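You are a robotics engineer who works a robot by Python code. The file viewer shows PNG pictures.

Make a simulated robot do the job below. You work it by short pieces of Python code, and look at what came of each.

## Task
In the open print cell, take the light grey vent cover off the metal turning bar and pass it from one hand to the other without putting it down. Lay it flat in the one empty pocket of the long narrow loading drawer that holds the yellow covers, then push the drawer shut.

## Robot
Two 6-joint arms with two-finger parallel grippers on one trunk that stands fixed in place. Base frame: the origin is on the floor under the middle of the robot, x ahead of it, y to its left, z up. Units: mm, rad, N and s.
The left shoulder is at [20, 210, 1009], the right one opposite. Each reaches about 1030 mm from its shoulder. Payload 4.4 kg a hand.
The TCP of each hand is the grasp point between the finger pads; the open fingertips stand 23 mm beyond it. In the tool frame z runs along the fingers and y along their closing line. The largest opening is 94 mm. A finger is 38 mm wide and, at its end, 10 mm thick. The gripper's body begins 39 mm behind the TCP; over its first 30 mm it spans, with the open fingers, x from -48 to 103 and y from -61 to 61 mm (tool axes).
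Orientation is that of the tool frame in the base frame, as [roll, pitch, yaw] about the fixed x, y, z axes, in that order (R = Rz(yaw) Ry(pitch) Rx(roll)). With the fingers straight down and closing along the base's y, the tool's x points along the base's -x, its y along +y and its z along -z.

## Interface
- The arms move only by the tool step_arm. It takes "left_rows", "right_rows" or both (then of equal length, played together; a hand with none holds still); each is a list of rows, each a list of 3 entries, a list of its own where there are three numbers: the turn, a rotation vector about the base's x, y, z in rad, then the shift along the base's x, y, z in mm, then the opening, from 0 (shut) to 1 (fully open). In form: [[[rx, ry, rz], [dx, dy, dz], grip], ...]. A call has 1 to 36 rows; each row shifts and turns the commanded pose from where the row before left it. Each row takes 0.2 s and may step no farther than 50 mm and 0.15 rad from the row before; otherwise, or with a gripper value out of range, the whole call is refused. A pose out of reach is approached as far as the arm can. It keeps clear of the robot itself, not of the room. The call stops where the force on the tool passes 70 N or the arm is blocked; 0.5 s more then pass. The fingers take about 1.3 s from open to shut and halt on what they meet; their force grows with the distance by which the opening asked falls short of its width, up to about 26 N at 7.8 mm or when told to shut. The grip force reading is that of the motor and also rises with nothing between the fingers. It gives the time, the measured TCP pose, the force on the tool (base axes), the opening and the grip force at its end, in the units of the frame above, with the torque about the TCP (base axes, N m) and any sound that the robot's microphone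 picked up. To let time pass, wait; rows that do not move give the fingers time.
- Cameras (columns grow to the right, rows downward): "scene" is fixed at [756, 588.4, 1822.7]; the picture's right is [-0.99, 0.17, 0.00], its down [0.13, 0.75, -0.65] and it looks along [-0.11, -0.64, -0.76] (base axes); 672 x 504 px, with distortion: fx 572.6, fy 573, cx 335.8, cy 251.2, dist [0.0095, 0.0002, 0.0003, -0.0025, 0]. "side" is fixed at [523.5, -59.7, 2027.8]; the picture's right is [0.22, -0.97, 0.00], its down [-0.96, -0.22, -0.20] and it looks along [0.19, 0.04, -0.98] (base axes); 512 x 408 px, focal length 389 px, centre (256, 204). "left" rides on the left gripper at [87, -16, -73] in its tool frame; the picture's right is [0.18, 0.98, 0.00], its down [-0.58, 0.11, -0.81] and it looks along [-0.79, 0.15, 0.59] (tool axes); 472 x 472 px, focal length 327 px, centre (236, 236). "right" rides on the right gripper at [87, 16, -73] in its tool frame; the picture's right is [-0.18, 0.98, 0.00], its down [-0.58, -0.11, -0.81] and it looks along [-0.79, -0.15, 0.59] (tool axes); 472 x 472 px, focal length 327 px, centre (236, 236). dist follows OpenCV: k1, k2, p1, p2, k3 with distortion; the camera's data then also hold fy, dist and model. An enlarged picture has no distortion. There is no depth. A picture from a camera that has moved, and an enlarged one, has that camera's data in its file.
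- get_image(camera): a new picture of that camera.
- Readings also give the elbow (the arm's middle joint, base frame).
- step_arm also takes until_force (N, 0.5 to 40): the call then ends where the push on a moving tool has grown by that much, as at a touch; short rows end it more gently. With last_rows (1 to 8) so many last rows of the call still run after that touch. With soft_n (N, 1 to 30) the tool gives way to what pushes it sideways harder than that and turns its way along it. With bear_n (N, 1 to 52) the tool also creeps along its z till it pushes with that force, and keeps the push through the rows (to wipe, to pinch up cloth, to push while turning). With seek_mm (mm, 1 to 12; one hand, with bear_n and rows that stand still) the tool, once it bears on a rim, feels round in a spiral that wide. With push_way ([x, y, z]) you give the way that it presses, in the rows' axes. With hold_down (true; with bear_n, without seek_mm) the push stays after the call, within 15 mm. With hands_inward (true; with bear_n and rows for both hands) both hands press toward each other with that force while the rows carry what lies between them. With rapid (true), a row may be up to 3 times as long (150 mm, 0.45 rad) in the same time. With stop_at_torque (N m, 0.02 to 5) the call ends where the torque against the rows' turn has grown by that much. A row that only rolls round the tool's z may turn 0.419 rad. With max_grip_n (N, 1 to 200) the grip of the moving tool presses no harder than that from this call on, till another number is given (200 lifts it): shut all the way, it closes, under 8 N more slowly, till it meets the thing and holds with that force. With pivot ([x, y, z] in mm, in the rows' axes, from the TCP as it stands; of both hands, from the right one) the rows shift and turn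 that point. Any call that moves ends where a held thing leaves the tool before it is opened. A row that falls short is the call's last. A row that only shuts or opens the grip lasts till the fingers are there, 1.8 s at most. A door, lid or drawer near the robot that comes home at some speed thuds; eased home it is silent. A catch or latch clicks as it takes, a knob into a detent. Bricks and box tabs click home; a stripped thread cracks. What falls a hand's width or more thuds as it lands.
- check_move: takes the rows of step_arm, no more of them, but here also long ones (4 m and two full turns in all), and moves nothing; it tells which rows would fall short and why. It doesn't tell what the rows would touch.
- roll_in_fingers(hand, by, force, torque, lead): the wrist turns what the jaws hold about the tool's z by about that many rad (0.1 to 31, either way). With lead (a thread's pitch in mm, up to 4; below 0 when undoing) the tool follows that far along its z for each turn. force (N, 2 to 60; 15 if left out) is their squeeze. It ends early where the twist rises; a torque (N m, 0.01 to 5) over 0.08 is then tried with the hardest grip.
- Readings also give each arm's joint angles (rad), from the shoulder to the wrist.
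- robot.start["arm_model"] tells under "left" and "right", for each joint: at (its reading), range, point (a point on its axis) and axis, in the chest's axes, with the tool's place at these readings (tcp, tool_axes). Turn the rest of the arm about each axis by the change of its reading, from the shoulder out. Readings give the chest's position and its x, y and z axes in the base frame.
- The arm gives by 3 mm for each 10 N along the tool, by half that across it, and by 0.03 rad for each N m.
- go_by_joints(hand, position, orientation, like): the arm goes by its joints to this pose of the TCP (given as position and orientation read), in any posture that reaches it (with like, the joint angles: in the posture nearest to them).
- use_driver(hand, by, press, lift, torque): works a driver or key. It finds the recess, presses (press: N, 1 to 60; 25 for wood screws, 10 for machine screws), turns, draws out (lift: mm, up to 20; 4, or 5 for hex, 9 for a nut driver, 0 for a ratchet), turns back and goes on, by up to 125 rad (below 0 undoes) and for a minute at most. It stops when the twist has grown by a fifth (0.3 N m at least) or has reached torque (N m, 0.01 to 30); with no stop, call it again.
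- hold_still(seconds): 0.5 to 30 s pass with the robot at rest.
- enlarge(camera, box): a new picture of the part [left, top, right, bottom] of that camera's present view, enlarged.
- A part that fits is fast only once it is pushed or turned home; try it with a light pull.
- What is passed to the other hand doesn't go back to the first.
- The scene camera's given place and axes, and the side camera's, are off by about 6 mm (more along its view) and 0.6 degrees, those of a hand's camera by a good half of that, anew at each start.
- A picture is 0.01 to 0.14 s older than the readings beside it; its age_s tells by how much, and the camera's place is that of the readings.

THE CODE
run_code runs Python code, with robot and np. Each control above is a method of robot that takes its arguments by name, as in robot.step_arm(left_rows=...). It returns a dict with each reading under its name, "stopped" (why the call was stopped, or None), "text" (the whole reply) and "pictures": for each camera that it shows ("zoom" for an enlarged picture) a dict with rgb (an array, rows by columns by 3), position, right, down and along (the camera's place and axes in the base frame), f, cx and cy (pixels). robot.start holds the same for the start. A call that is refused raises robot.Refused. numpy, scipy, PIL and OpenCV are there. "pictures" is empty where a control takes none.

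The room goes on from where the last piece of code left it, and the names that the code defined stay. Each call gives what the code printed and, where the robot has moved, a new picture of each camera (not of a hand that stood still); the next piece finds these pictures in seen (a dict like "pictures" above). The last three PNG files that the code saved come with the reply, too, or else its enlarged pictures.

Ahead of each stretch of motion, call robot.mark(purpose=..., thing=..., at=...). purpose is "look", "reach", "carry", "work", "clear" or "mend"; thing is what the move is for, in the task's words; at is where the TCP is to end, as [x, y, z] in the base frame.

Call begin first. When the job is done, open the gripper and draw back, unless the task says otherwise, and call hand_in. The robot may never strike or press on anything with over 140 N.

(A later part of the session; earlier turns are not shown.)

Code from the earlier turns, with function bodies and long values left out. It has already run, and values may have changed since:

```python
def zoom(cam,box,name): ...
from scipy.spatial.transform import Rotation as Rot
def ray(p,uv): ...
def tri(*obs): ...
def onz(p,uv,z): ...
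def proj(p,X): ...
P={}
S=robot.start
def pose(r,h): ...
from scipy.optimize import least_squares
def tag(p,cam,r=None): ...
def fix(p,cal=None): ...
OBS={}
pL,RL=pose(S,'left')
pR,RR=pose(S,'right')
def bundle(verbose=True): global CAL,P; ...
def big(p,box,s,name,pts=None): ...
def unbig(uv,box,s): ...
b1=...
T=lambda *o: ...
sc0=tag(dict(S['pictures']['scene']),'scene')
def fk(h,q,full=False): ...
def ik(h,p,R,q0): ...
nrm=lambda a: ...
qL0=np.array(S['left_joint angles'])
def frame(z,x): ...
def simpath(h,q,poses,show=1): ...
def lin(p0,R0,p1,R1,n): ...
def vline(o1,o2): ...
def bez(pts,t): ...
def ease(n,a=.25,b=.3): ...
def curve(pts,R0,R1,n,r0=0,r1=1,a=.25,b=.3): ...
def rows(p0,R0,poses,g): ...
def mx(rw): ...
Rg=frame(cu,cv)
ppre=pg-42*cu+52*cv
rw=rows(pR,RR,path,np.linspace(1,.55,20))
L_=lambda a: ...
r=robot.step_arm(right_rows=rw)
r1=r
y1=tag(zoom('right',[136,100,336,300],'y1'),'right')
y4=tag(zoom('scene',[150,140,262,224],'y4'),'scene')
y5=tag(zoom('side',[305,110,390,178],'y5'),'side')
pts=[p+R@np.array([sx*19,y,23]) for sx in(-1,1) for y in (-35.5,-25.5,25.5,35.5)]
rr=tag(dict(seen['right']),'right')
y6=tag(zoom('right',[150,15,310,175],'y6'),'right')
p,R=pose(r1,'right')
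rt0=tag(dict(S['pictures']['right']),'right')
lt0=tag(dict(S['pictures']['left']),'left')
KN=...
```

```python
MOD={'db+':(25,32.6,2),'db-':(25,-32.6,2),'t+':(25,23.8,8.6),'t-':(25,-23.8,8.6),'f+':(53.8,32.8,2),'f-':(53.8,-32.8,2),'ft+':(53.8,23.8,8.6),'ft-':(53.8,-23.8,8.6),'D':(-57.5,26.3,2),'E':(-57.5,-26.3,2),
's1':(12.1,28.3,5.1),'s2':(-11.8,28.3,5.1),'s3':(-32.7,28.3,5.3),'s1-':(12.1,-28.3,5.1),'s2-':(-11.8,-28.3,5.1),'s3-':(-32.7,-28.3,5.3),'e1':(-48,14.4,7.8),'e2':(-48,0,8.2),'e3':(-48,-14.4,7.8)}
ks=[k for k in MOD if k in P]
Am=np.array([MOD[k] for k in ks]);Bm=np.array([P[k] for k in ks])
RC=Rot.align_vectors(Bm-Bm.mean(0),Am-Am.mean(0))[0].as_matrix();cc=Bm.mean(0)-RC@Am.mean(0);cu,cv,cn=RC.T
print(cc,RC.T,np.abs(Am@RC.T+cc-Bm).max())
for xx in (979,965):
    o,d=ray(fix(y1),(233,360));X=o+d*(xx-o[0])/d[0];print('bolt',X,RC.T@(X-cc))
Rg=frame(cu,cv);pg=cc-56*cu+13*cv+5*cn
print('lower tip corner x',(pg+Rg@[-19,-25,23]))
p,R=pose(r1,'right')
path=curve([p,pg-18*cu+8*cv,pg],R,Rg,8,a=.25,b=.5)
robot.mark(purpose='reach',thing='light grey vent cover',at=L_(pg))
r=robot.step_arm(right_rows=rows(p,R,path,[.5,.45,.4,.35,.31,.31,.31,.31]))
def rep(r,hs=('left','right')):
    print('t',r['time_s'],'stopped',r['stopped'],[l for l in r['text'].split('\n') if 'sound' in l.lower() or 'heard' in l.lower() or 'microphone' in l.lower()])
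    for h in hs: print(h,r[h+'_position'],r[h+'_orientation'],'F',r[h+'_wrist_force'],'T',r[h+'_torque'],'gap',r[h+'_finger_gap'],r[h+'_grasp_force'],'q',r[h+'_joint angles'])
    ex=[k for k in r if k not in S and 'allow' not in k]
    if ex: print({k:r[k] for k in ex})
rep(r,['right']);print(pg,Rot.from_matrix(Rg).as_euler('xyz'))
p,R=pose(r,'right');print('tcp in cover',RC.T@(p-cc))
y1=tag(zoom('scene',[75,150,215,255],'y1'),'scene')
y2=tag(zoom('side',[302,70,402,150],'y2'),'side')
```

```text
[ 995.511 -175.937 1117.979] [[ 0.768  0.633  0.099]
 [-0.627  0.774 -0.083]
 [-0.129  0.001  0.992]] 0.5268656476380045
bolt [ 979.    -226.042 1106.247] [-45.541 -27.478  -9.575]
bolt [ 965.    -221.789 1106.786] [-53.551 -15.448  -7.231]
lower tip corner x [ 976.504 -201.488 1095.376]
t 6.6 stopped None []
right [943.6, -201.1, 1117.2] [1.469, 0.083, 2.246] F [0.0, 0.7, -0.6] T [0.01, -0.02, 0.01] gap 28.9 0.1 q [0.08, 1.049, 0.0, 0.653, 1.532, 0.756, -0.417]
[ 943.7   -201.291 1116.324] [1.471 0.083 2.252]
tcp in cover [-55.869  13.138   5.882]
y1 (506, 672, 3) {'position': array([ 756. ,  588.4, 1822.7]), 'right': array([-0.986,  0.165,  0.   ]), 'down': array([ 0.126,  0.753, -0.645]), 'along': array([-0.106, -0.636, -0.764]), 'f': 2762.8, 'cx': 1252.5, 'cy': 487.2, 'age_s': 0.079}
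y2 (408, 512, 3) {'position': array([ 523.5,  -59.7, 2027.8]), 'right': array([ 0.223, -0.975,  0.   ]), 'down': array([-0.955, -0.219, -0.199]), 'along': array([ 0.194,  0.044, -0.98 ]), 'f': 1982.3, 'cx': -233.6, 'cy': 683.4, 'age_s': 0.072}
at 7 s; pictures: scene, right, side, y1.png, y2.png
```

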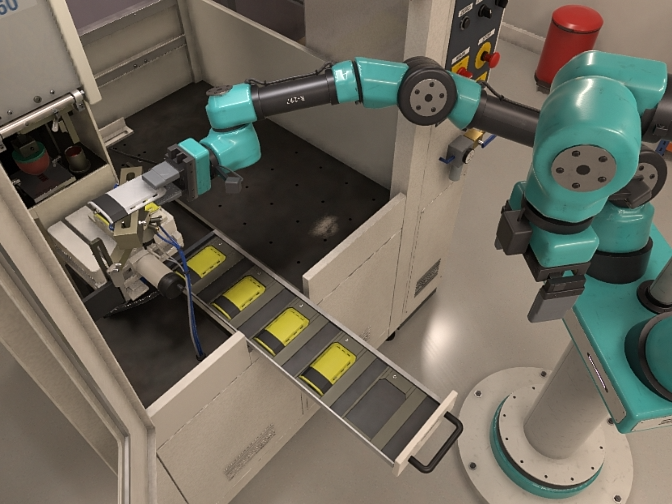

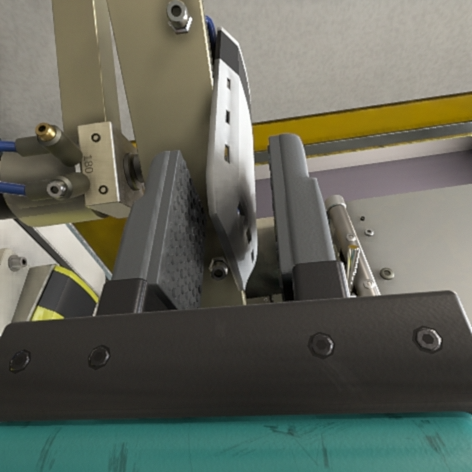

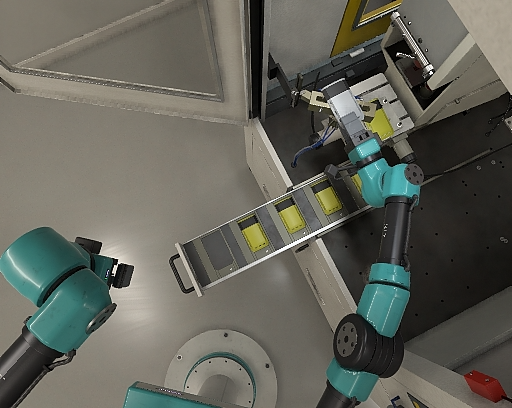

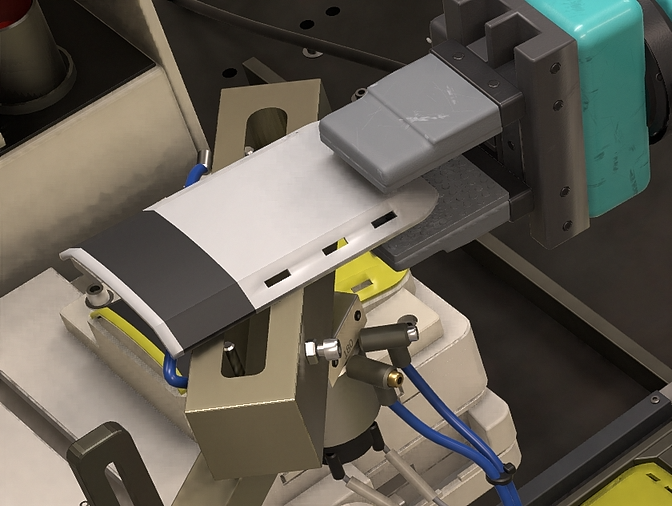

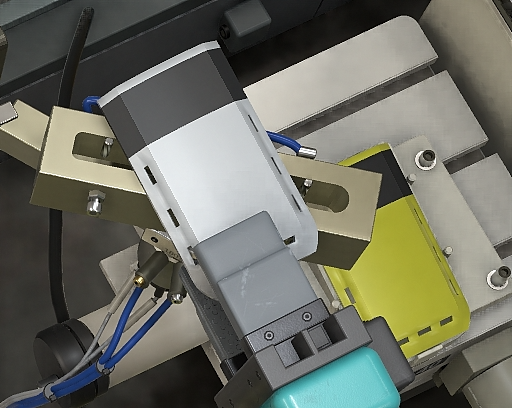

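```python
r2=r;rr2=tag(dict(seen['right']),'right')
Z=[0,0,0]
r=robot.step_arm(right_rows=[[Z,Z,0]],max_grip_n=15)
rep(r,['right'])
y1=tag(zoom('scene',[75,150,215,255],'y1'),'scene')
y2=tag(zoom('side',[302,70,402,150],'y2'),'side')
y3=tag(zoom('right',[90,20,380,310],'y3'),'right')
```

```text
t 8.0 stopped None []
right [943.5, -201.2, 1117.7] [1.465, 0.087, 2.246] F [0.1, -0.2, 3.2] T [0.01, -0.22, -0.02] gap 10.0 13.6 q [0.082, 1.049, 0.0, 0.653, 1.539, 0.759, -0.426]
{'left_mean force': [-0.02, -0.12, 0.08], 'right_mean force': [-0.21, 0.02, 0.75]}
y1 (506, 672, 3) {'position': array([ 756. ,  588.4, 1822.7]), 'right': array([-0.986,  0.165,  0.   ]), 'down': array([ 0.126,  0.753, -0.645]), 'along': array([-0.106, -0.636, -0.764]), 'f': 2762.8, 'cx': 1252.5, 'cy': 487.2, 'age_s': 0.083}
y2 (408, 512, 3) {'position': array([ 523.5,  -59.7, 2027.8]), 'right': array([ 0.223, -0.975,  0.   ]), 'down': array([-0.955, -0.219, -0.199]), 'along': array([ 0.194,  0.044, -0.98 ]), 'f': 1982.3, 'cx': -233.6, 'cy': 683.4, 'age_s': 0.077}
y3 (472, 472, 3) {'position': array([ 831. , -178.8, 1119.5]), 'right': array([-0.019, -0.143,  0.99 ]), 'down': array([-0.244, -0.959, -0.143]), 'along': array([ 0.97 , -0.244, -0.016]), 'f': 531.6, 'cx': 237.6, 'cy': 351.6, 'age_s': 0.02}
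at 8 s; pictures: scene, right, side, y1.png, y2.png, y3.png
```

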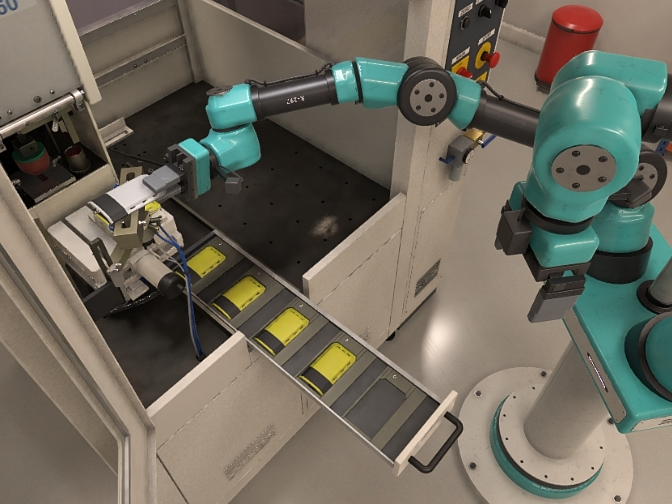

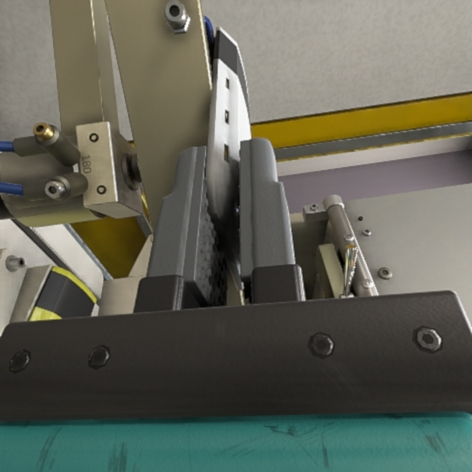

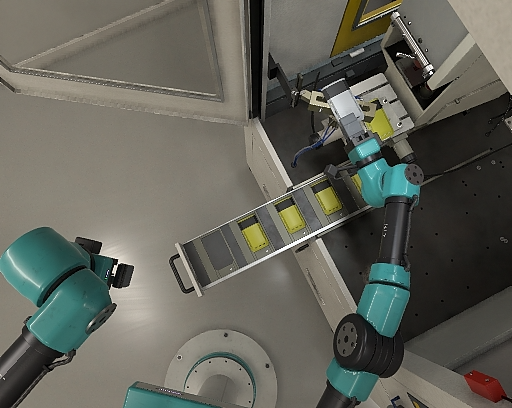

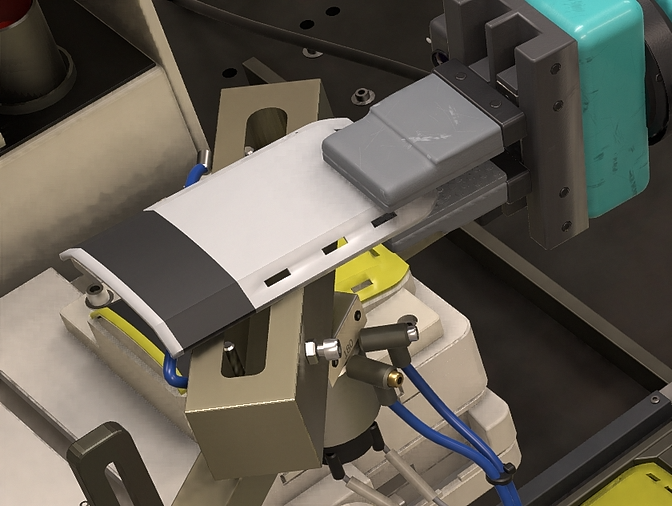

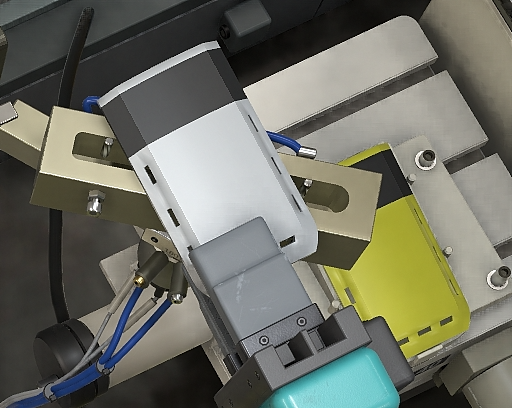

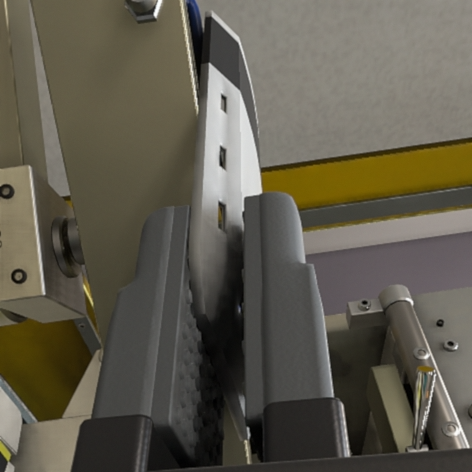

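```python
pl=pg+np.array([-3,0,35.])
path=curve([pg,pl],Rg,Rg,6,a=.6,b=.2)
robot.mark(purpose='carry',thing='light grey vent cover',at=L_(pl))
r=robot.step_arm(right_rows=rows(pg,Rg,path,0))
rep(r,['right'])
y1=tag(zoom('scene',[65,135,205,240],'y1'),'scene')
y2=tag(zoom('side',[302,60,402,140],'y2'),'side')
y3=tag(zoom('right',[90,0,380,290],'y3'),'right')
```

```text
t 9.6 stopped None []
right [940.0, -202.5, 1151.6] [1.467, 0.087, 2.246] F [-0.5, 0.9, -0.4] T [0.03, -0.01, 0.03] gap 8.7 13.6 q [0.063, 1.014, 0.0, 0.642, 1.489, 0.742, -0.354]
y1 (506, 672, 3) {'position': array([ 756. ,  588.4, 1822.7]), 'right': array([-0.986,  0.165,  0.   ]), 'down': array([ 0.126,  0.753, -0.645]), 'along': array([-0.106, -0.636, -0.764]), 'f': 2765.0, 'cx': 1301.0, 'cy': 559.4, 'age_s': 0.089}
y2 (408, 512, 3) {'position': array([ 523.5,  -59.7, 2027.8]), 'right': array([ 0.223, -0.975,  0.   ]), 'down': array([-0.955, -0.219, -0.199]), 'along': array([ 0.194,  0.044, -0.98 ]), 'f': 1982.3, 'cx': -233.6, 'cy': 734.4, 'age_s': 0.082}
y3 (472, 472, 3) {'position': array([ 827.6, -179.7, 1153.8]), 'right': array([-0.019, -0.141,  0.99 ]), 'down': array([-0.245, -0.959, -0.141]), 'along': array([ 0.969, -0.245, -0.016]), 'f': 531.6, 'cx': 237.6, 'cy': 384.1, 'age_s': 0.026}
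at 10 s; pictures: scene, right, side, y1.png, y2.png, y3.png
```

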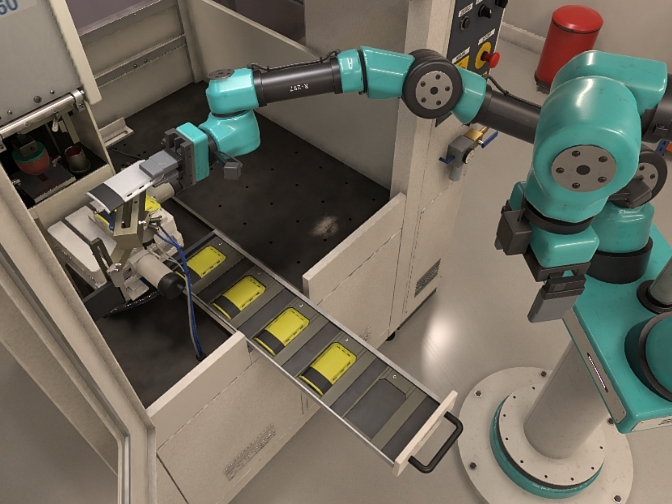

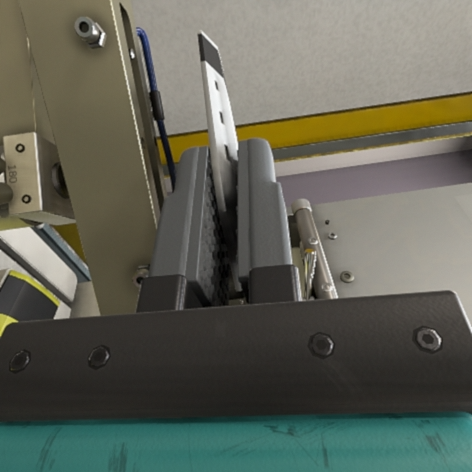

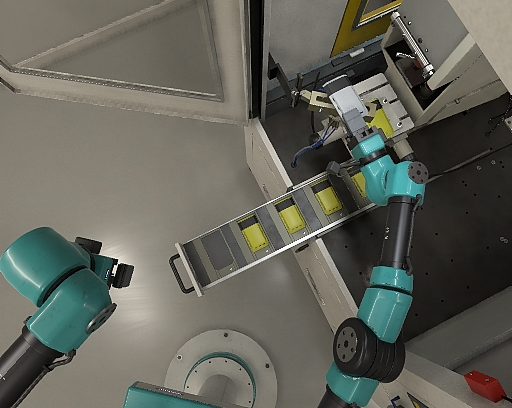

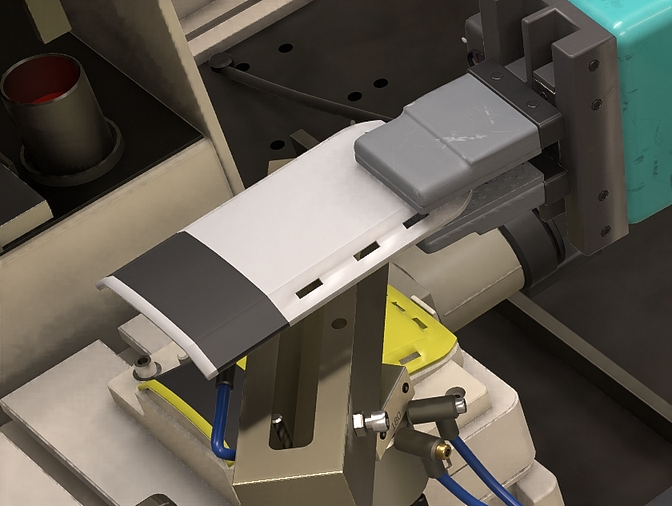

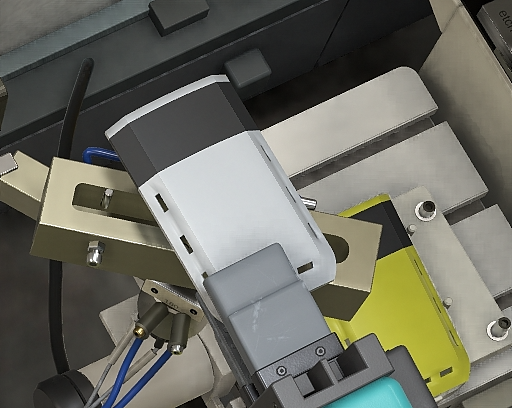

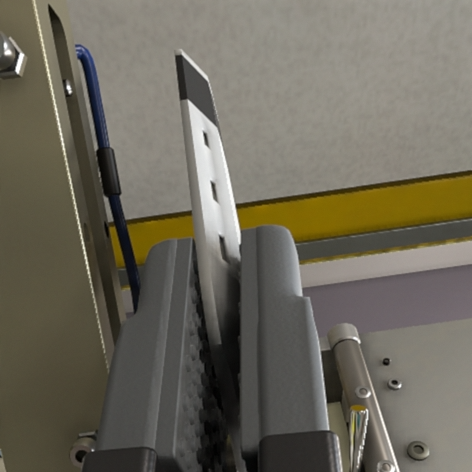

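```python
r3=r
def fitpose(obs,c0,R0,mod=None,show=True):
    mod=mod or MOD
    ob=[(fix(p),d) for p,d in obs]
    def res(x):
        R=Rot.from_rotvec(x[3:]).as_matrix()@R0
        return np.concatenate([proj(p,c0+x[:3]+R@np.array(mod[k]))-uv for p,d in ob for k,uv in d.items()])
    s=least_squares(res,np.zeros(6),loss='soft_l1',f_scale=1.5,x_scale=[1,1,1,.01,.01,.01])
    e=s.fun.reshape(-1,2);names=[(p['cam'],k) for p,d in ob for k in d]
    if show: print('rms',np.sqrt((e**2).mean()).round(2),[(n,v.round(1)) for n,v in zip(names,e) if np.linalg.norm(v)>2.5])
    return c0+s.x[:3],Rot.from_rotvec(s.x[3:]).as_matrix()@R0
c3,R3=fitpose([(y1,{'s1':(309.5,288.5),'s2':(366.5,251),'db+':(289,321),'t+':(272,296),'t-':(194,236),'db-':(183,231),'f+':(216,369),'ft+':(199,344),'ft-':(120,281),'E':(382,121)}),
(y2,{'s1':(163,203),'s2':(186.5,244.5),'e3':(305,268),'db+':(138,187),'t+':(158,175),'t-':(249,131),'db-':(259,129),'f+':(110,136),'ft+':(129,124),'ft-':(220,81),'f-':(231,80),'s1-':(266,153),'s2-':(290,193),'s3-':(312,231)}),
(y3,{'s1':(206,139),'s2':(214,190),'s3':(223,246),'db+':(185,99),'f+':(180,55)})],cc+[0,0,30],RC)
p,R=pose(r3,'right')
tRC=R.T@(c3-p);RRC=R.T@R3
print(c3,R3.T,tRC,np.degrees(Rot.from_matrix(RC.T@R3).as_rotvec()))
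# pocket frame
pv=nrm((P['screw']-P['sc4'])*[1,1,0]);pu=np.cross(pv,[0,0,1]);RP=np.array([pu,pv,[0,0,1]]).T
print('pu',pu,np.degrees(np.arctan2(pu[1],pu[0])))
pc=(P['p1']+P['p2']+P['p4']+P['p5'])/4
for k in ['p1','p2','p3','p4','p5','p6','screw','q1','q2','q3','q4','sc1','y1s1','y1s3','y1e2','sc2','y2s1','y2s3','y2e2']: print(k,(RP.T@(P[k]-pc)).round(1))
print(pc)
```

```text
rms 2.43 [(('scene', 's1'), array([ 0.3, -2.7])), (('scene', 's2'), array([ 0.2, -3.1])), (('scene', 't+'), array([-4.6, -2.7])), (('scene', 't-'), array([-6.4, -4.7])), (('scene', 'db-'), array([-3.1,  2.9])), (('scene', 'f+'), array([ 2.1, -2.5])), (('scene', 'ft+'), array([-3. , -3.4])), (('scene', 'ft-'), array([-3.4, -4.3])), (('side', 't-'), array([-3.2,  1.6])), (('side', 'db-'), array([-0.5,  3.5])), (('side', 'f+'), array([0.3, 2.5])), (('side', 'ft-'), array([-3.9,  3.2])), (('side', 'f-'), array([-1.7,  4.3])), (('right', 's1'), array([-4.4, -1.7])), (('right', 's2'), array([-3. , -0.8])), (('right', 'f+'), array([-3.2, -1. ]))]
[ 991.84  -176.352 1147.375] [[ 0.777  0.629 -0.032]
 [-0.628  0.778  0.02 ]
 [ 0.037  0.004  0.999]] [-11.58  -11.109  55.959] [ 5.87   7.505 -0.268]
pu [ 0.779  0.627 -0.   ] 38.81141601606909
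p1 [ 60.9 -34.3   0.1]
p2 [60.7 34.4  0. ]
p3 [-51.2  34.9  -0.1]
p4 [-60.8  26.9  -0. ]
p5 [-60.8 -27.   -0.1]
p6 [-51.4 -34.6  -0. ]
screw [-76.3 -14.2   1.7]
q1 [-87.3  35.2  -0. ]
q2 [-87.3  62.1   0. ]
q3 [-87.4 -27.4  -0.1]
q4 [-87.2 -40.5  -0. ]
sc1 [ -76.3 -148.3    1.7]
y1s1 [  10.2 -106.2    0.7]
y1s3 [ -34.8 -106.3    1.6]
y1e2 [ -49.8 -134.4    4.3]
sc2 [ -75.9 -288.5    1.7]
y2s1 [  11.3 -246.3    0.7]
y2s3 [ -33.9 -246.     1.2]
y2e2 [ -49.1 -274.     4.3]
[593.6    92.303 716.494]
at 10 s; pictures: none, as the robot has not moved
```

```python
o3=[(y1,{'s1':(309.5,288.5),'s2':(366.5,251),'db+':(289,321),'t+':(272,296),'t-':(194,236),'db-':(183,231),'f+':(216,369),'ft+':(199,344),'ft-':(120,281),'E':(382,121)}),
(y2,{'s1':(163,203),'s2':(186.5,244.5),'e3':(305,268),'db+':(138,187),'t+':(158,175),'t-':(249,131),'db-':(259,129),'f+':(110,136),'ft+':(129,124),'ft-':(220,81),'f-':(231,80),'s1-':(266,153),'s2-':(290,193),'s3-':(312,231)}),
(y3,{'s1':(206,139),'s2':(214,190),'s3':(223,246),'db+':(185,99),'f+':(180,55)})]
for o in (o3[:2],o3):
    c3,R3=fitpose(o,c3,R3);print(c3,np.degrees(Rot.from_matrix(RC.T@R3).as_rotvec()))
for k in o3[0][1]:
    if k in o3[1][1]:
        X,e=T((y1,o3[0][1][k]),(y2,o3[1][1][k]));print(k,X.round(1),(R3.T@(X-c3)).round(1),np.round(e,1))
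big(y1,[80,100,480,400],2.5,'b1',[proj(fix(y1),c3+R3@np.array(m)) for m in MOD.values()])
big(y2,[90,60,350,310],3.5,'b2',[proj(fix(y2),c3+R3@np.array(m)) for m in MOD.values()])
```

```text
rms 2.26 [(('scene', 't+'), array([-4.3, -0.1])), (('scene', 't-'), array([-7. , -4.8])), (('scene', 'db-'), array([-4.4,  2. ])), (('scene', 'ft+'), array([-3. , -1.5])), (('scene', 'ft-'), array([-4.4, -5.2])), (('side', 't-'), array([-3. ,  1.2])), (('side', 'db-'), array([0.1, 2.6])), (('side', 'f+'), array([0.4, 2.9])), (('side', 'ft-'), array([-3.5,  2.4])), (('side', 'f-'), array([-0.9,  3.1]))]
[ 992.23  -176.471 1146.561] [ 4.342  6.947 -0.301]
rms 2.43 [(('scene', 's1'), array([ 0.3, -2.7])), (('scene', 's2'), array([ 0.2, -3.1])), (('scene', 't+'), array([-4.6, -2.7])), (('scene', 't-'), array([-6.4, -4.7])), (('scene', 'db-'), array([-3.1,  2.9])), (('scene', 'f+'), array([ 2.1, -2.5])), (('scene', 'ft+'), array([-3. , -3.4])), (('scene', 'ft-'), array([-3.4, -4.3])), (('side', 't-'), array([-3.2,  1.6])), (('side', 'db-'), array([-0.5,  3.5])), (('side', 'f+'), array([0.3, 2.5])), (('side', 'ft-'), array([-3.9,  3.2])), (('side', 'f-'), array([-1.7,  4.3])), (('right', 's1'), array([-4.4, -1.7])), (('right', 's2'), array([-3. , -0.8])), (('right', 'f+'), array([-3.2, -1. ]))]
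[ 991.84  -176.352 1147.375] [ 5.87   7.505 -0.268]
s1 [ 984.3 -147.4 1150.8] [12.2 27.3  3.3] [0. 0.]
s2 [ 965.5 -162.  1151.7] [-11.6  27.8   3.4] [0.1 0.1]
db+ [ 990.9 -134.5 1148.9] [25.5 33.2  1.7] [0. 0.]
t+ [ 995.8 -142.1 1154.3] [24.3 24.3  7.3] [0.3 0.3]
t- [1027.  -180.4 1152.3] [ 24.6 -25.1   6.2] [1.8 1.8]
db- [1031.  -185.3 1150.4] [ 24.7 -31.5   4.4] [1.1 1.1]
f+ [1014.2 -116.6 1148. ] [54.9 32.5  1.7] [0.3 0.3]
ft+ [1018.9 -123.9 1153.5] [53.8 23.9  7.3] [0.6 0.6]
ft- [1050.4 -162.4 1151.5] [ 54.1 -25.9   6.4] [1.7 1.7]
at 10 s; pictures: b1.png, b2.png
```

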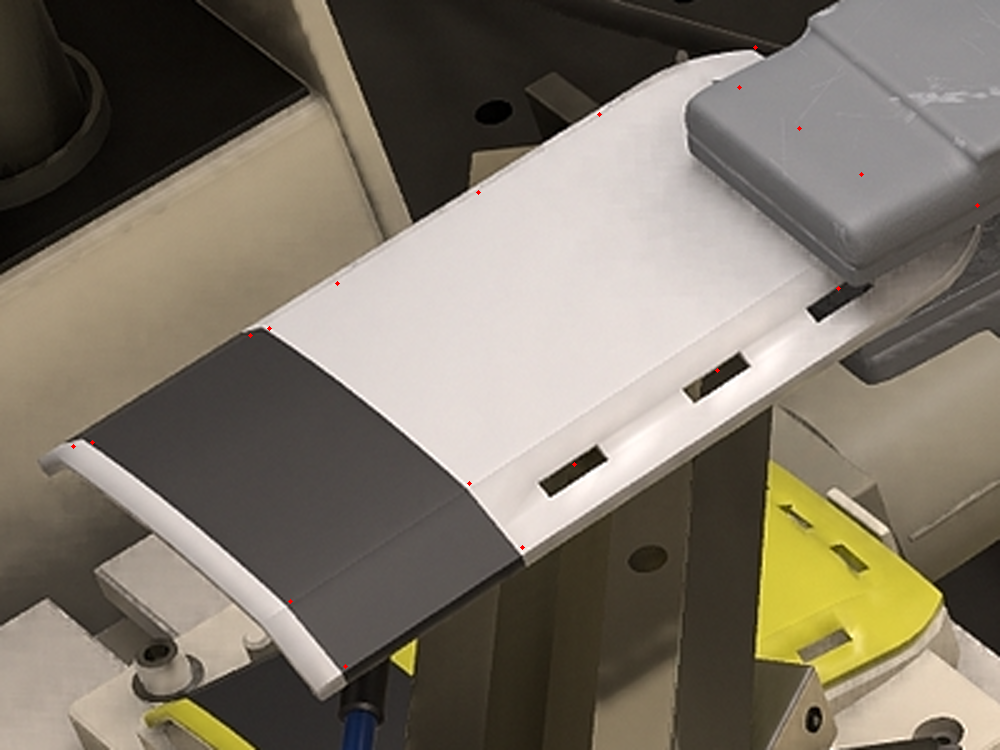

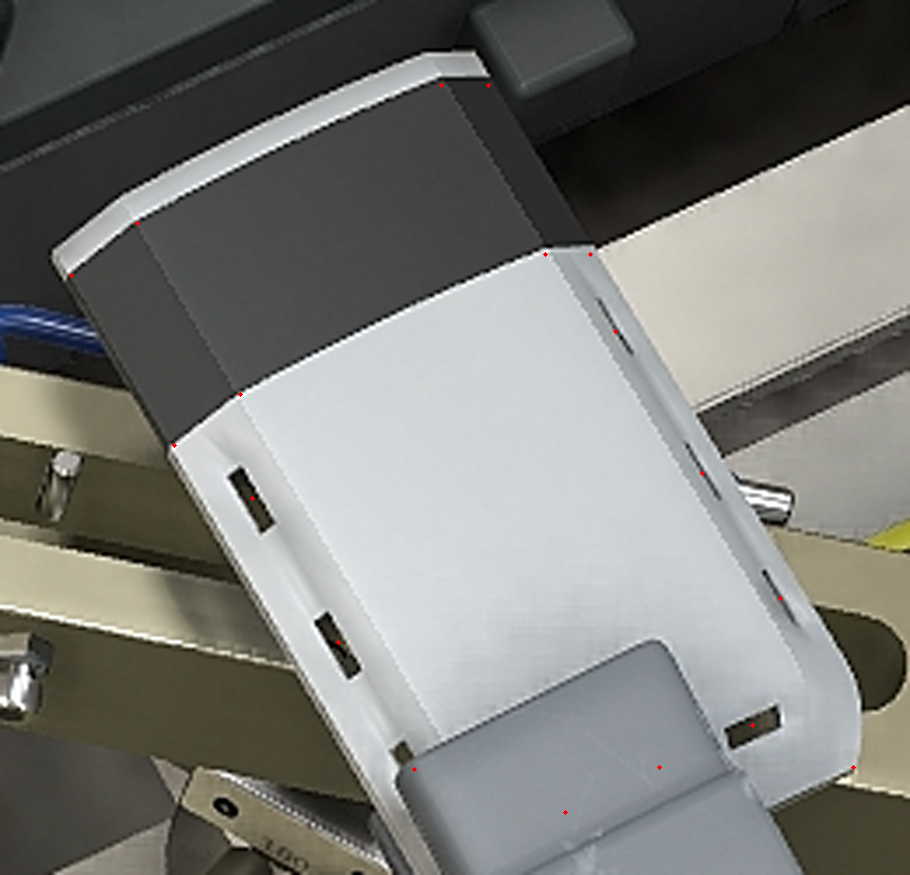

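```python
UB=lambda d,box,s:{k:unbig(v,box,s) for k,v in d.items()}
o3=[(y1,UB({'s1':(573,470),'s2':(716,377),'db+':(524,554),'t+':(470,489),'t-':(266,328),'f+':(342,675),'ft+':(292,609),'ft-':(86,439),'E':(756,52)},(80,100),2.5)),
(y2,UB({'s1':(251,499),'s2':(338,645),'e3':(753,726),'db+':(171,447),'t+':(239,394),'t-':(546,247),'db-':(594,246),'f+':(67,276),'ft+':(137,221),'ft-':(444,77),'f-':(490,77),'s1-':(616,325),'s2-':(703,470),'s3-':(778,595)},(90,60),3.5)),
(y3,{'s1':(206,139),'s2':(214,190),'s3':(223,246),'db+':(185,99),'f+':(180,55)})]
c3,R3=fitpose(o3,c3,R3);print(c3,np.degrees(Rot.from_matrix(RC.T@R3).as_rotvec()))
p,R=pose(r3,'right')
tRC=R.T@(c3-p);RRC=R.T@R3
ch=np.array([705.,-10,1030]);Rh=RP.copy()
RRh=Rh@RRC.T;pRh=ch-RRh@tRC
RLh=frame([0,0,-1],-pu)
pLh=ch+6*pu+[0,0,20]
pLpre=pLh+[0,0,45]+12*pu
pathR=curve([pl,pl+[-70,75,10],pRh+[50,-10,70],pRh],Rg,RRh,18,.1,1)
pathL=curve([pL,pL+[120,-60,-40],pLpre+[0,20,90],pLpre],RL,RLh,18,0,.9)
simpath('right',np.array(r3['right_joint angles']),pathR+[(pRh-70*RRh[:,2],RRh),(np.array([620,-150,1130.]),RRh)],2)
simpath('left',qL0,pathL+[(pLh,RLh),(pc+[0,0,22],RLh)],2)
rwR=rows(pl,Rg,pathR+[pathR[-1]]*3,0);rwL=rows(pL,RL,[(pL,RL)]*3+pathL,np.r_[[1]*3,np.linspace(1,.93,18)])
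print(mx(rwR),mx(rwL));print(robot.check_move(right_rows=rwR,left_rows=rwL)['text'])
print(robot.check_move(right_rows=rwR+[[Z,Z,0]]*2,left_rows=rwL+rows(pLpre,RLh,lin(pLpre,RLh,pLh,RLh,2),.93))['text'])
```

```text
rms 1.39 [(('scene', 'db+'), array([-1.2, -2.4])), (('scene', 'f+'), array([ 0.8, -3.2])), (('scene', 'ft+'), array([-1.2, -3. ])), (('scene', 'E'), array([-1.9, -1.9])), (('right', 's1'), array([-4.1, -2.2])), (('right', 's2'), array([-3.3, -1.1])), (('right', 'f+'), array([-2.3, -1.9]))]
[ 992.192 -176.203 1147.717] [ 5.201  7.142 -0.056]
0 [ 939. -199. 1152.] [ 0.06  1.01  0.    0.65  1.48  0.74 -0.35] dq 0.01 e 0.0 elb [ 437. -306. 1201.] wr [ 803. -311. 1134.]
2 [ 921. -182. 1152.] [ 0.05  0.95  0.    0.78  1.57  0.73 -0.46] dq 0.08 e 0.0 elb [ 425. -309. 1225.] wr [ 785. -294. 1135.]
4 [ 882. -151. 1148.] [ 0.03  0.86  0.    1.02  1.75  0.72 -0.69] dq 0.13 e 0.0 elb [ 402. -314. 1261.] wr [ 746. -263. 1130.]
6 [ 836. -121. 1138.] [ 0.01  0.79  0.    1.25  1.93  0.75 -0.93] dq 0.12 e 0.0 elb [ 381. -317. 1290.] wr [ 700. -233. 1119.]
8 [ 790.  -94. 1122.] [-0.    0.74  0.    1.46  2.09  0.81 -1.14] dq 0.10 e 0.0 elb [ 365. -319. 1308.] wr [ 653. -206. 1102.]
10 [ 743.  -71. 1101.] [-0.01  0.71  0.    1.64  2.22  0.89 -1.33] dq 0.09 e 0.0 elb [ 355. -319. 1319.] wr [ 607. -182. 1081.]
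12 [ 698.  -51. 1075.] [-0.02  0.7   0.    1.81  2.33  1.   -1.49] dq 0.08 e 0.0 elb [ 353. -316. 1322.] wr [ 562. -162. 1053.]
14 [ 668.  -40. 1050.] [-0.02  0.72  0.    1.91  2.38  1.09 -1.59] dq 0.04 e 0.0 elb [ 359. -314. 1316.] wr [ 531. -150. 1027.]
16 [ 654.  -36. 1034.] [-0.02  0.74  0.    1.96  2.39  1.14 -1.64] dq 0.02 e 0.0 elb [ 365. -313. 1310.] wr [ 517. -147. 1012.]
18 [ 599.  -80. 1023.] [ 0.07  0.68  0.    2.12  2.33  1.24 -1.69] dq 0.16 e 0.0 elb [ 345. -349. 1318.] wr [ 462. -190. 1001.]
19 [ 620. -150. 1130.] [ 0.11  0.44  0.    2.    2.16  1.03 -1.37] dq 0.32 e 0.0 elb [ 256. -374. 1380.] wr [ 483. -260. 1107.]
0 [ 482.  224. 1318.] [-0.46  0.14  0.    1.59 -0.31  1.57  0.49] dq 0.01 e 0.0 elb [ 115.  322. 1455.] wr [ 482.  224. 1495.]
2 [ 506.  211. 1309.] [-0.45  0.2   0.    1.55 -0.31  1.56  0.54] dq 0.03 e 0.0 elb [ 138.  310. 1452.] wr [ 505.  211. 1486.]
4 [ 549.  182. 1290.] [-0.45  0.31  0.    1.47 -0.31  1.53  0.65] dq 0.06 e 0.0 elb [ 182.  284. 1443.] wr [ 549.  182. 1467.]
6 [ 594.  146. 1264.] [-0.46  0.43  0.    1.37 -0.31  1.5   0.78] dq 0.06 e 0.0 elb [ 228.  253. 1428.] wr [ 594.  146. 1441.]
8 [ 635.  108. 1234.] [-0.46  0.55  0.    1.28 -0.31  1.48  0.91] dq 0.06 e 0.0 elb [ 270.  220. 1406.] wr [ 635.  108. 1411.]
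10 [ 671.   69. 1199.] [-0.47  0.67  0.    1.18 -0.31  1.46  1.04] dq 0.06 e 0.0 elb [ 308.  187. 1379.] wr [ 671.   69. 1376.]
12 [ 701.   33. 1157.] [-0.48  0.79  0.    1.1  -0.31  1.43  1.17] dq 0.07 e 0.0 elb [ 340.  156. 1348.] wr [ 701.   33. 1334.]
14 [ 716.   10. 1120.] [-0.48  0.86  0.    1.07 -0.31  1.39  1.24] dq 0.03 e 0.0 elb [ 358.  138. 1327.] wr [ 716.   10. 1297.]
16 [ 719.    2. 1098.] [-0.48  0.88  0.    1.09 -0.32  1.35  1.25] dq 0.02 e 0.0 elb [ 363.  134. 1320.] wr [ 719.    2. 1275.]
18 [ 710.   -6. 1050.] [-0.47  0.89  0.    1.21 -0.33  1.22  1.29] dq 0.12 e 0.0 elb [ 366.  134. 1317.] wr [ 710.   -6. 1227.]
19 [594.  92. 738.] [-0.2   1.    0.    1.97 -0.96  0.42  1.81] dq 0.80 e 0.0 elb [ 426.  205. 1244.] wr [594.  92. 915.]
(np.float64(0.002891291837180868), np.float64(27.934127042644718)) (np.float64(0.057437217108671584), np.float64(31.581686040509386))
every row is in reach
every row is in reach
at 10 s; pictures: scene, side
```

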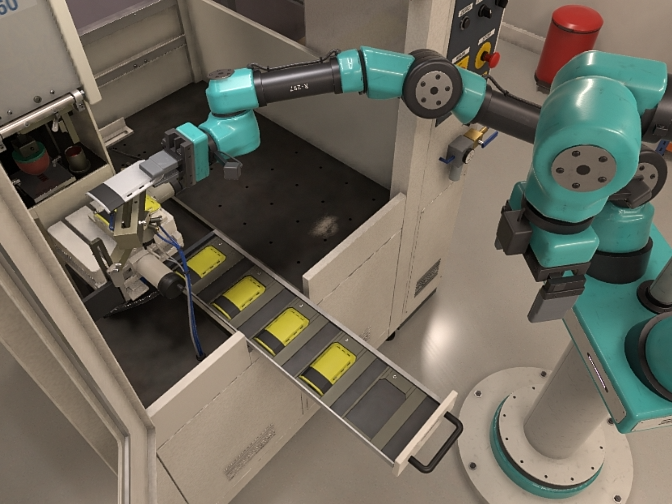

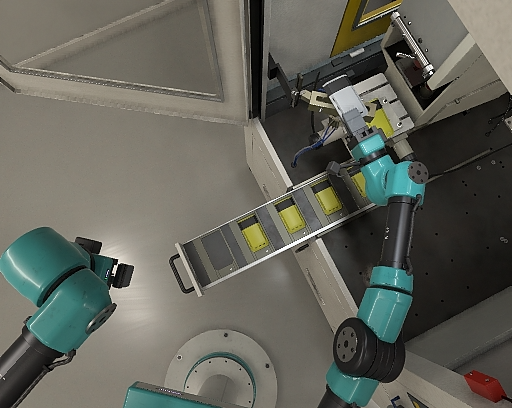

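```python
robot.mark(purpose='carry',thing='light grey vent cover',at=L_(pRh))
r=robot.step_arm(right_rows=rwR,left_rows=rwL)
rep(r);r4=r
y1=tag(zoom('scene',L_(np.r_[proj(fix(sc0),ch+[0,0,15])-[70,52.5],proj(fix(sc0),ch+[0,0,15])+[70,52.5]].round()),'y1'),'scene')
y2=tag(zoom('left',[130,0,360,230],'y2'),'left')
y3=tag(zoom('right',[90,0,380,290],'y3'),'right')
```

```text
t 14.3 stopped None []
left [719.9, 1.9, 1094.8] [3.14, -0.004, -2.468] F [-0.4, -0.3, 1.5] T [0.01, 0.02, 0.0] gap 88.2 0.1 q [-0.476, 0.888, 0.0, 1.089, -0.316, 1.346, 1.25]
right [651.5, -35.8, 1031.8] [1.443, 0.098, 2.234] F [0.3, -0.5, -0.7] T [0.01, 0.01, 0.0] gap 8.7 13.5 q [-0.016, 0.738, 0.0, 1.967, 2.402, 1.143, -1.653]
y1 (506, 672, 3) {'position': array([ 756. ,  588.4, 1822.7]), 'right': array([-0.986,  0.165,  0.   ]), 'down': array([ 0.126,  0.753, -0.645]), 'along': array([-0.106, -0.636, -0.764]), 'f': 2750.3, 'cx': 454.6, 'cy': 131.3, 'age_s': 0.088}
y2 (472, 472, 3) {'position': array([ 662. ,  -67. , 1168.1]), 'right': array([-0.757,  0.654,  0.003]), 'down': array([0.39 , 0.448, 0.804]), 'along': array([ 0.525,  0.61 , -0.594]), 'f': 670.3, 'cx': 217.5, 'cy': 484.3, 'age_s': 0.021}
y3 (472, 472, 3) {'position': array([ 540.4,  -13.5, 1031.9]), 'right': array([-0.046, -0.145,  0.988]), 'down': array([-0.251, -0.956, -0.152]), 'along': array([ 0.967, -0.255,  0.008]), 'f': 531.6, 'cx': 237.6, 'cy': 384.1, 'age_s': 0.025}
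at 14 s; pictures: scene, right, left, side, y1.png, y2.png, y3.png
```

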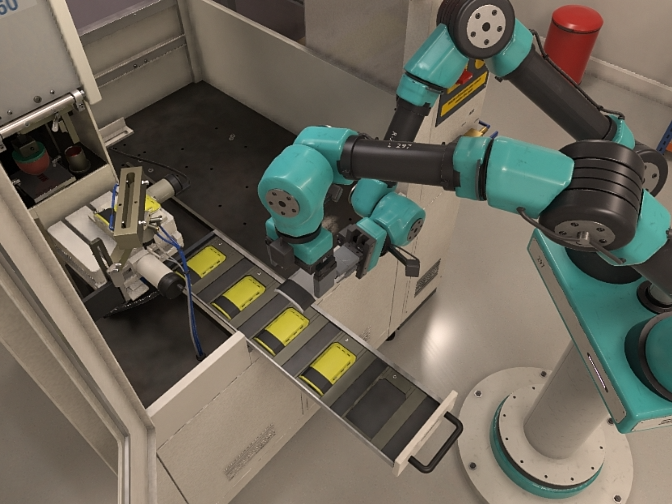

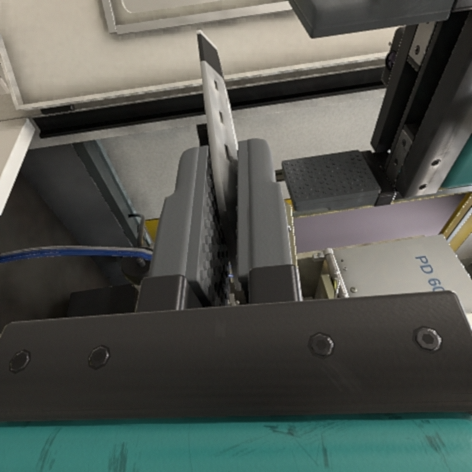

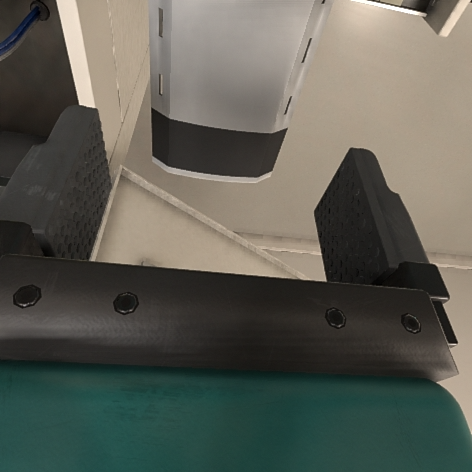

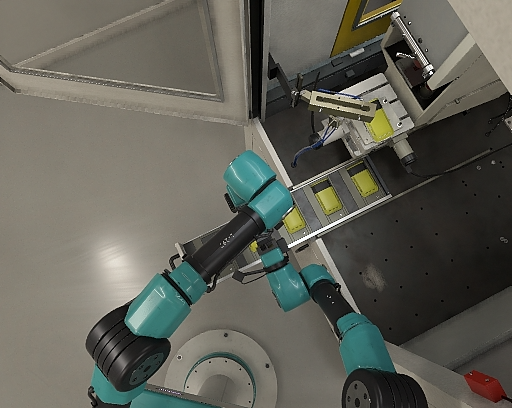

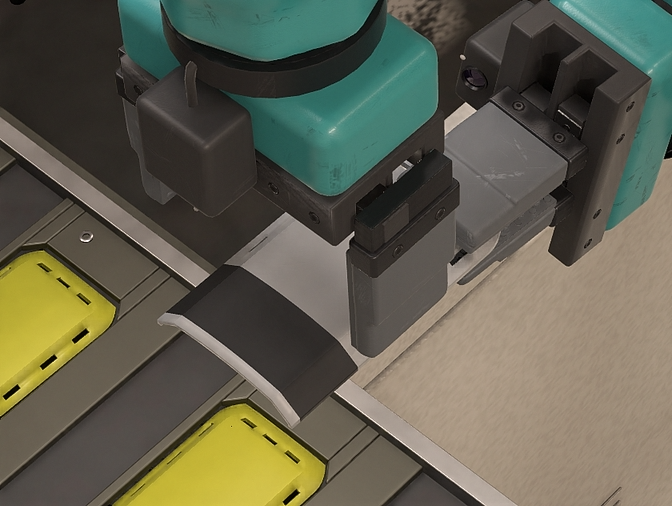

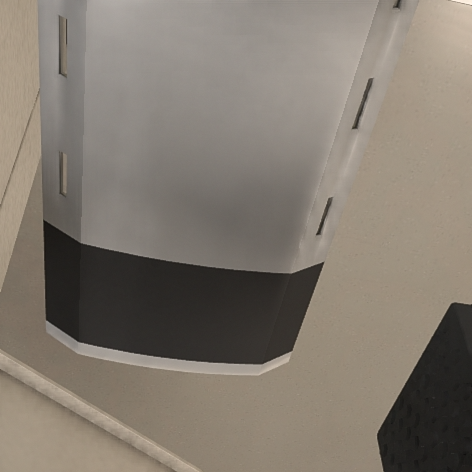

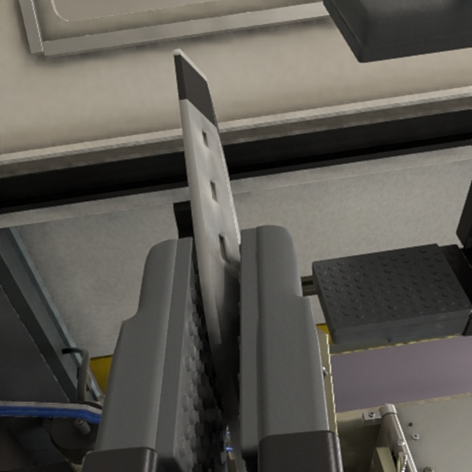

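```python
o4=[(y2,{'db-':(43,220),'t-':(81,243),'t+':(291,273),'db+':(324,261),'f-':(46,319),'ft-':(79,343),'ft+':(261,364),'f+':(292,351),'s1-':(63.5,174),'s2-':(63,46),'s1':(325,216),'s2':(362.5,103)}),
(y1,{'db+':(356,363),'t+':(339,338),'f+':(299,416),'ft+':(281,391),'ft-':(181,314),'t-':(240,267),'db-':(226,265),'s1-':(258,243)}),
(y3,{'s1':(205.5,139),'s2':(213.5,190),'s3':(222.5,246),'db+':(184,99),'f+':(179,55)})]
for o in (o4[:1],o4[:2],o4[::2],o4):
    c4,R4=fitpose(o,ch,Rh);print(RP.T@(c4-ch),np.degrees(Rot.from_matrix(RP.T@R4).as_rotvec()))
p,R=pose(r4,'left');g=r4['left_finger_gap']/2
tips=[p+R@np.array([sx*19,y,23]) for sx in(-1,1) for y in (-g-10,-g,g,g+10)]
mp=[c4+R4@np.array(m) for m in MOD.values()]
big(y3,[150,20,450,360],3,'b1',[proj(fix(y3),X) for X in tips+mp])
big(y2,[20,0,472,472],2,'b2',[proj(fix(y2),X) for X in tips+mp])
big(y1,[120,150,480,440],2.5,'b3',[proj(fix(y1),X) for X in tips+mp])
```

```text
rms 0.62 []
[-4.816 -2.301  0.015] [-1.252 -0.575 -0.432]
rms 1.72 [(('left', 'db-'), array([ 3.7, -0.7])), (('left', 'ft-'), array([ 1.5, -2.1])), (('left', 's2-'), array([1.2, 2.9])), (('left', 's1'), array([-2.9,  0.2])), (('left', 's2'), array([-4.1,  1.5])), (('scene', 'f+'), array([ 1.1, -2.5])), (('scene', 'ft+'), array([-0.2, -3.1])), (('scene', 'ft-'), array([ 2.3, -1.3]))]
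[-3.268 -2.305 -2.632] [-0.46  -1.306 -0.087]
rms 3.82 [(('left', 's2'), array([2.6, 2.7])), (('right', 's1'), array([-2.3,  7.9])), (('right', 's2'), array([-1.4, 10.2])), (('right', 's3'), array([ 0.2, 11.9])), (('right', 'db+'), array([1.1, 9.6])), (('right', 'f+'), array([-0.3,  7.5]))]
[-4.942 -2.02   0.575] [-1.323  0.068 -0.751]
rms 3.41 [(('left', 'db-'), array([ 4.8, -0.8])), (('left', 't+'), array([-1.1,  3.2])), (('left', 'db+'), array([-0.4,  3.7])), (('left', 'f-'), array([ 3.2, -1.7])), (('left', 'ft-'), array([ 1.9, -3.5])), (('left', 's1-'), array([1.7, 2.4])), (('left', 's2-'), array([2.3, 6.4])), (('left', 's1'), array([-0.9,  5.6])), (('left', 's2'), array([-0.3,  9. ])), (('scene', 'f+'), array([ 1.4, -2.9])), (('scene', 'ft+'), array([-0.6, -3.1])), (('scene', 'ft-'), array([ 2.6, -0.3])), (('scene', 't-'), array([ 1.4, -2.6])), (('scene', 'db-'), array([-0.6, -2.5])), (('right', 's1'), array([-5. ,  5.3])), (('right', 's2'), array([-3. ,  7.3])), (('right', 's3'), array([-0.3,  8.7])), (('right', 'db+'), array([-1.6,  6.6])), (('right', 'f+'), array([-4.1,  4.4]))]
[-3.506 -1.855 -0.762] [ 0.545  0.829 -0.347]
at 14 s; pictures: b1.png, b2.png, b3.png
```

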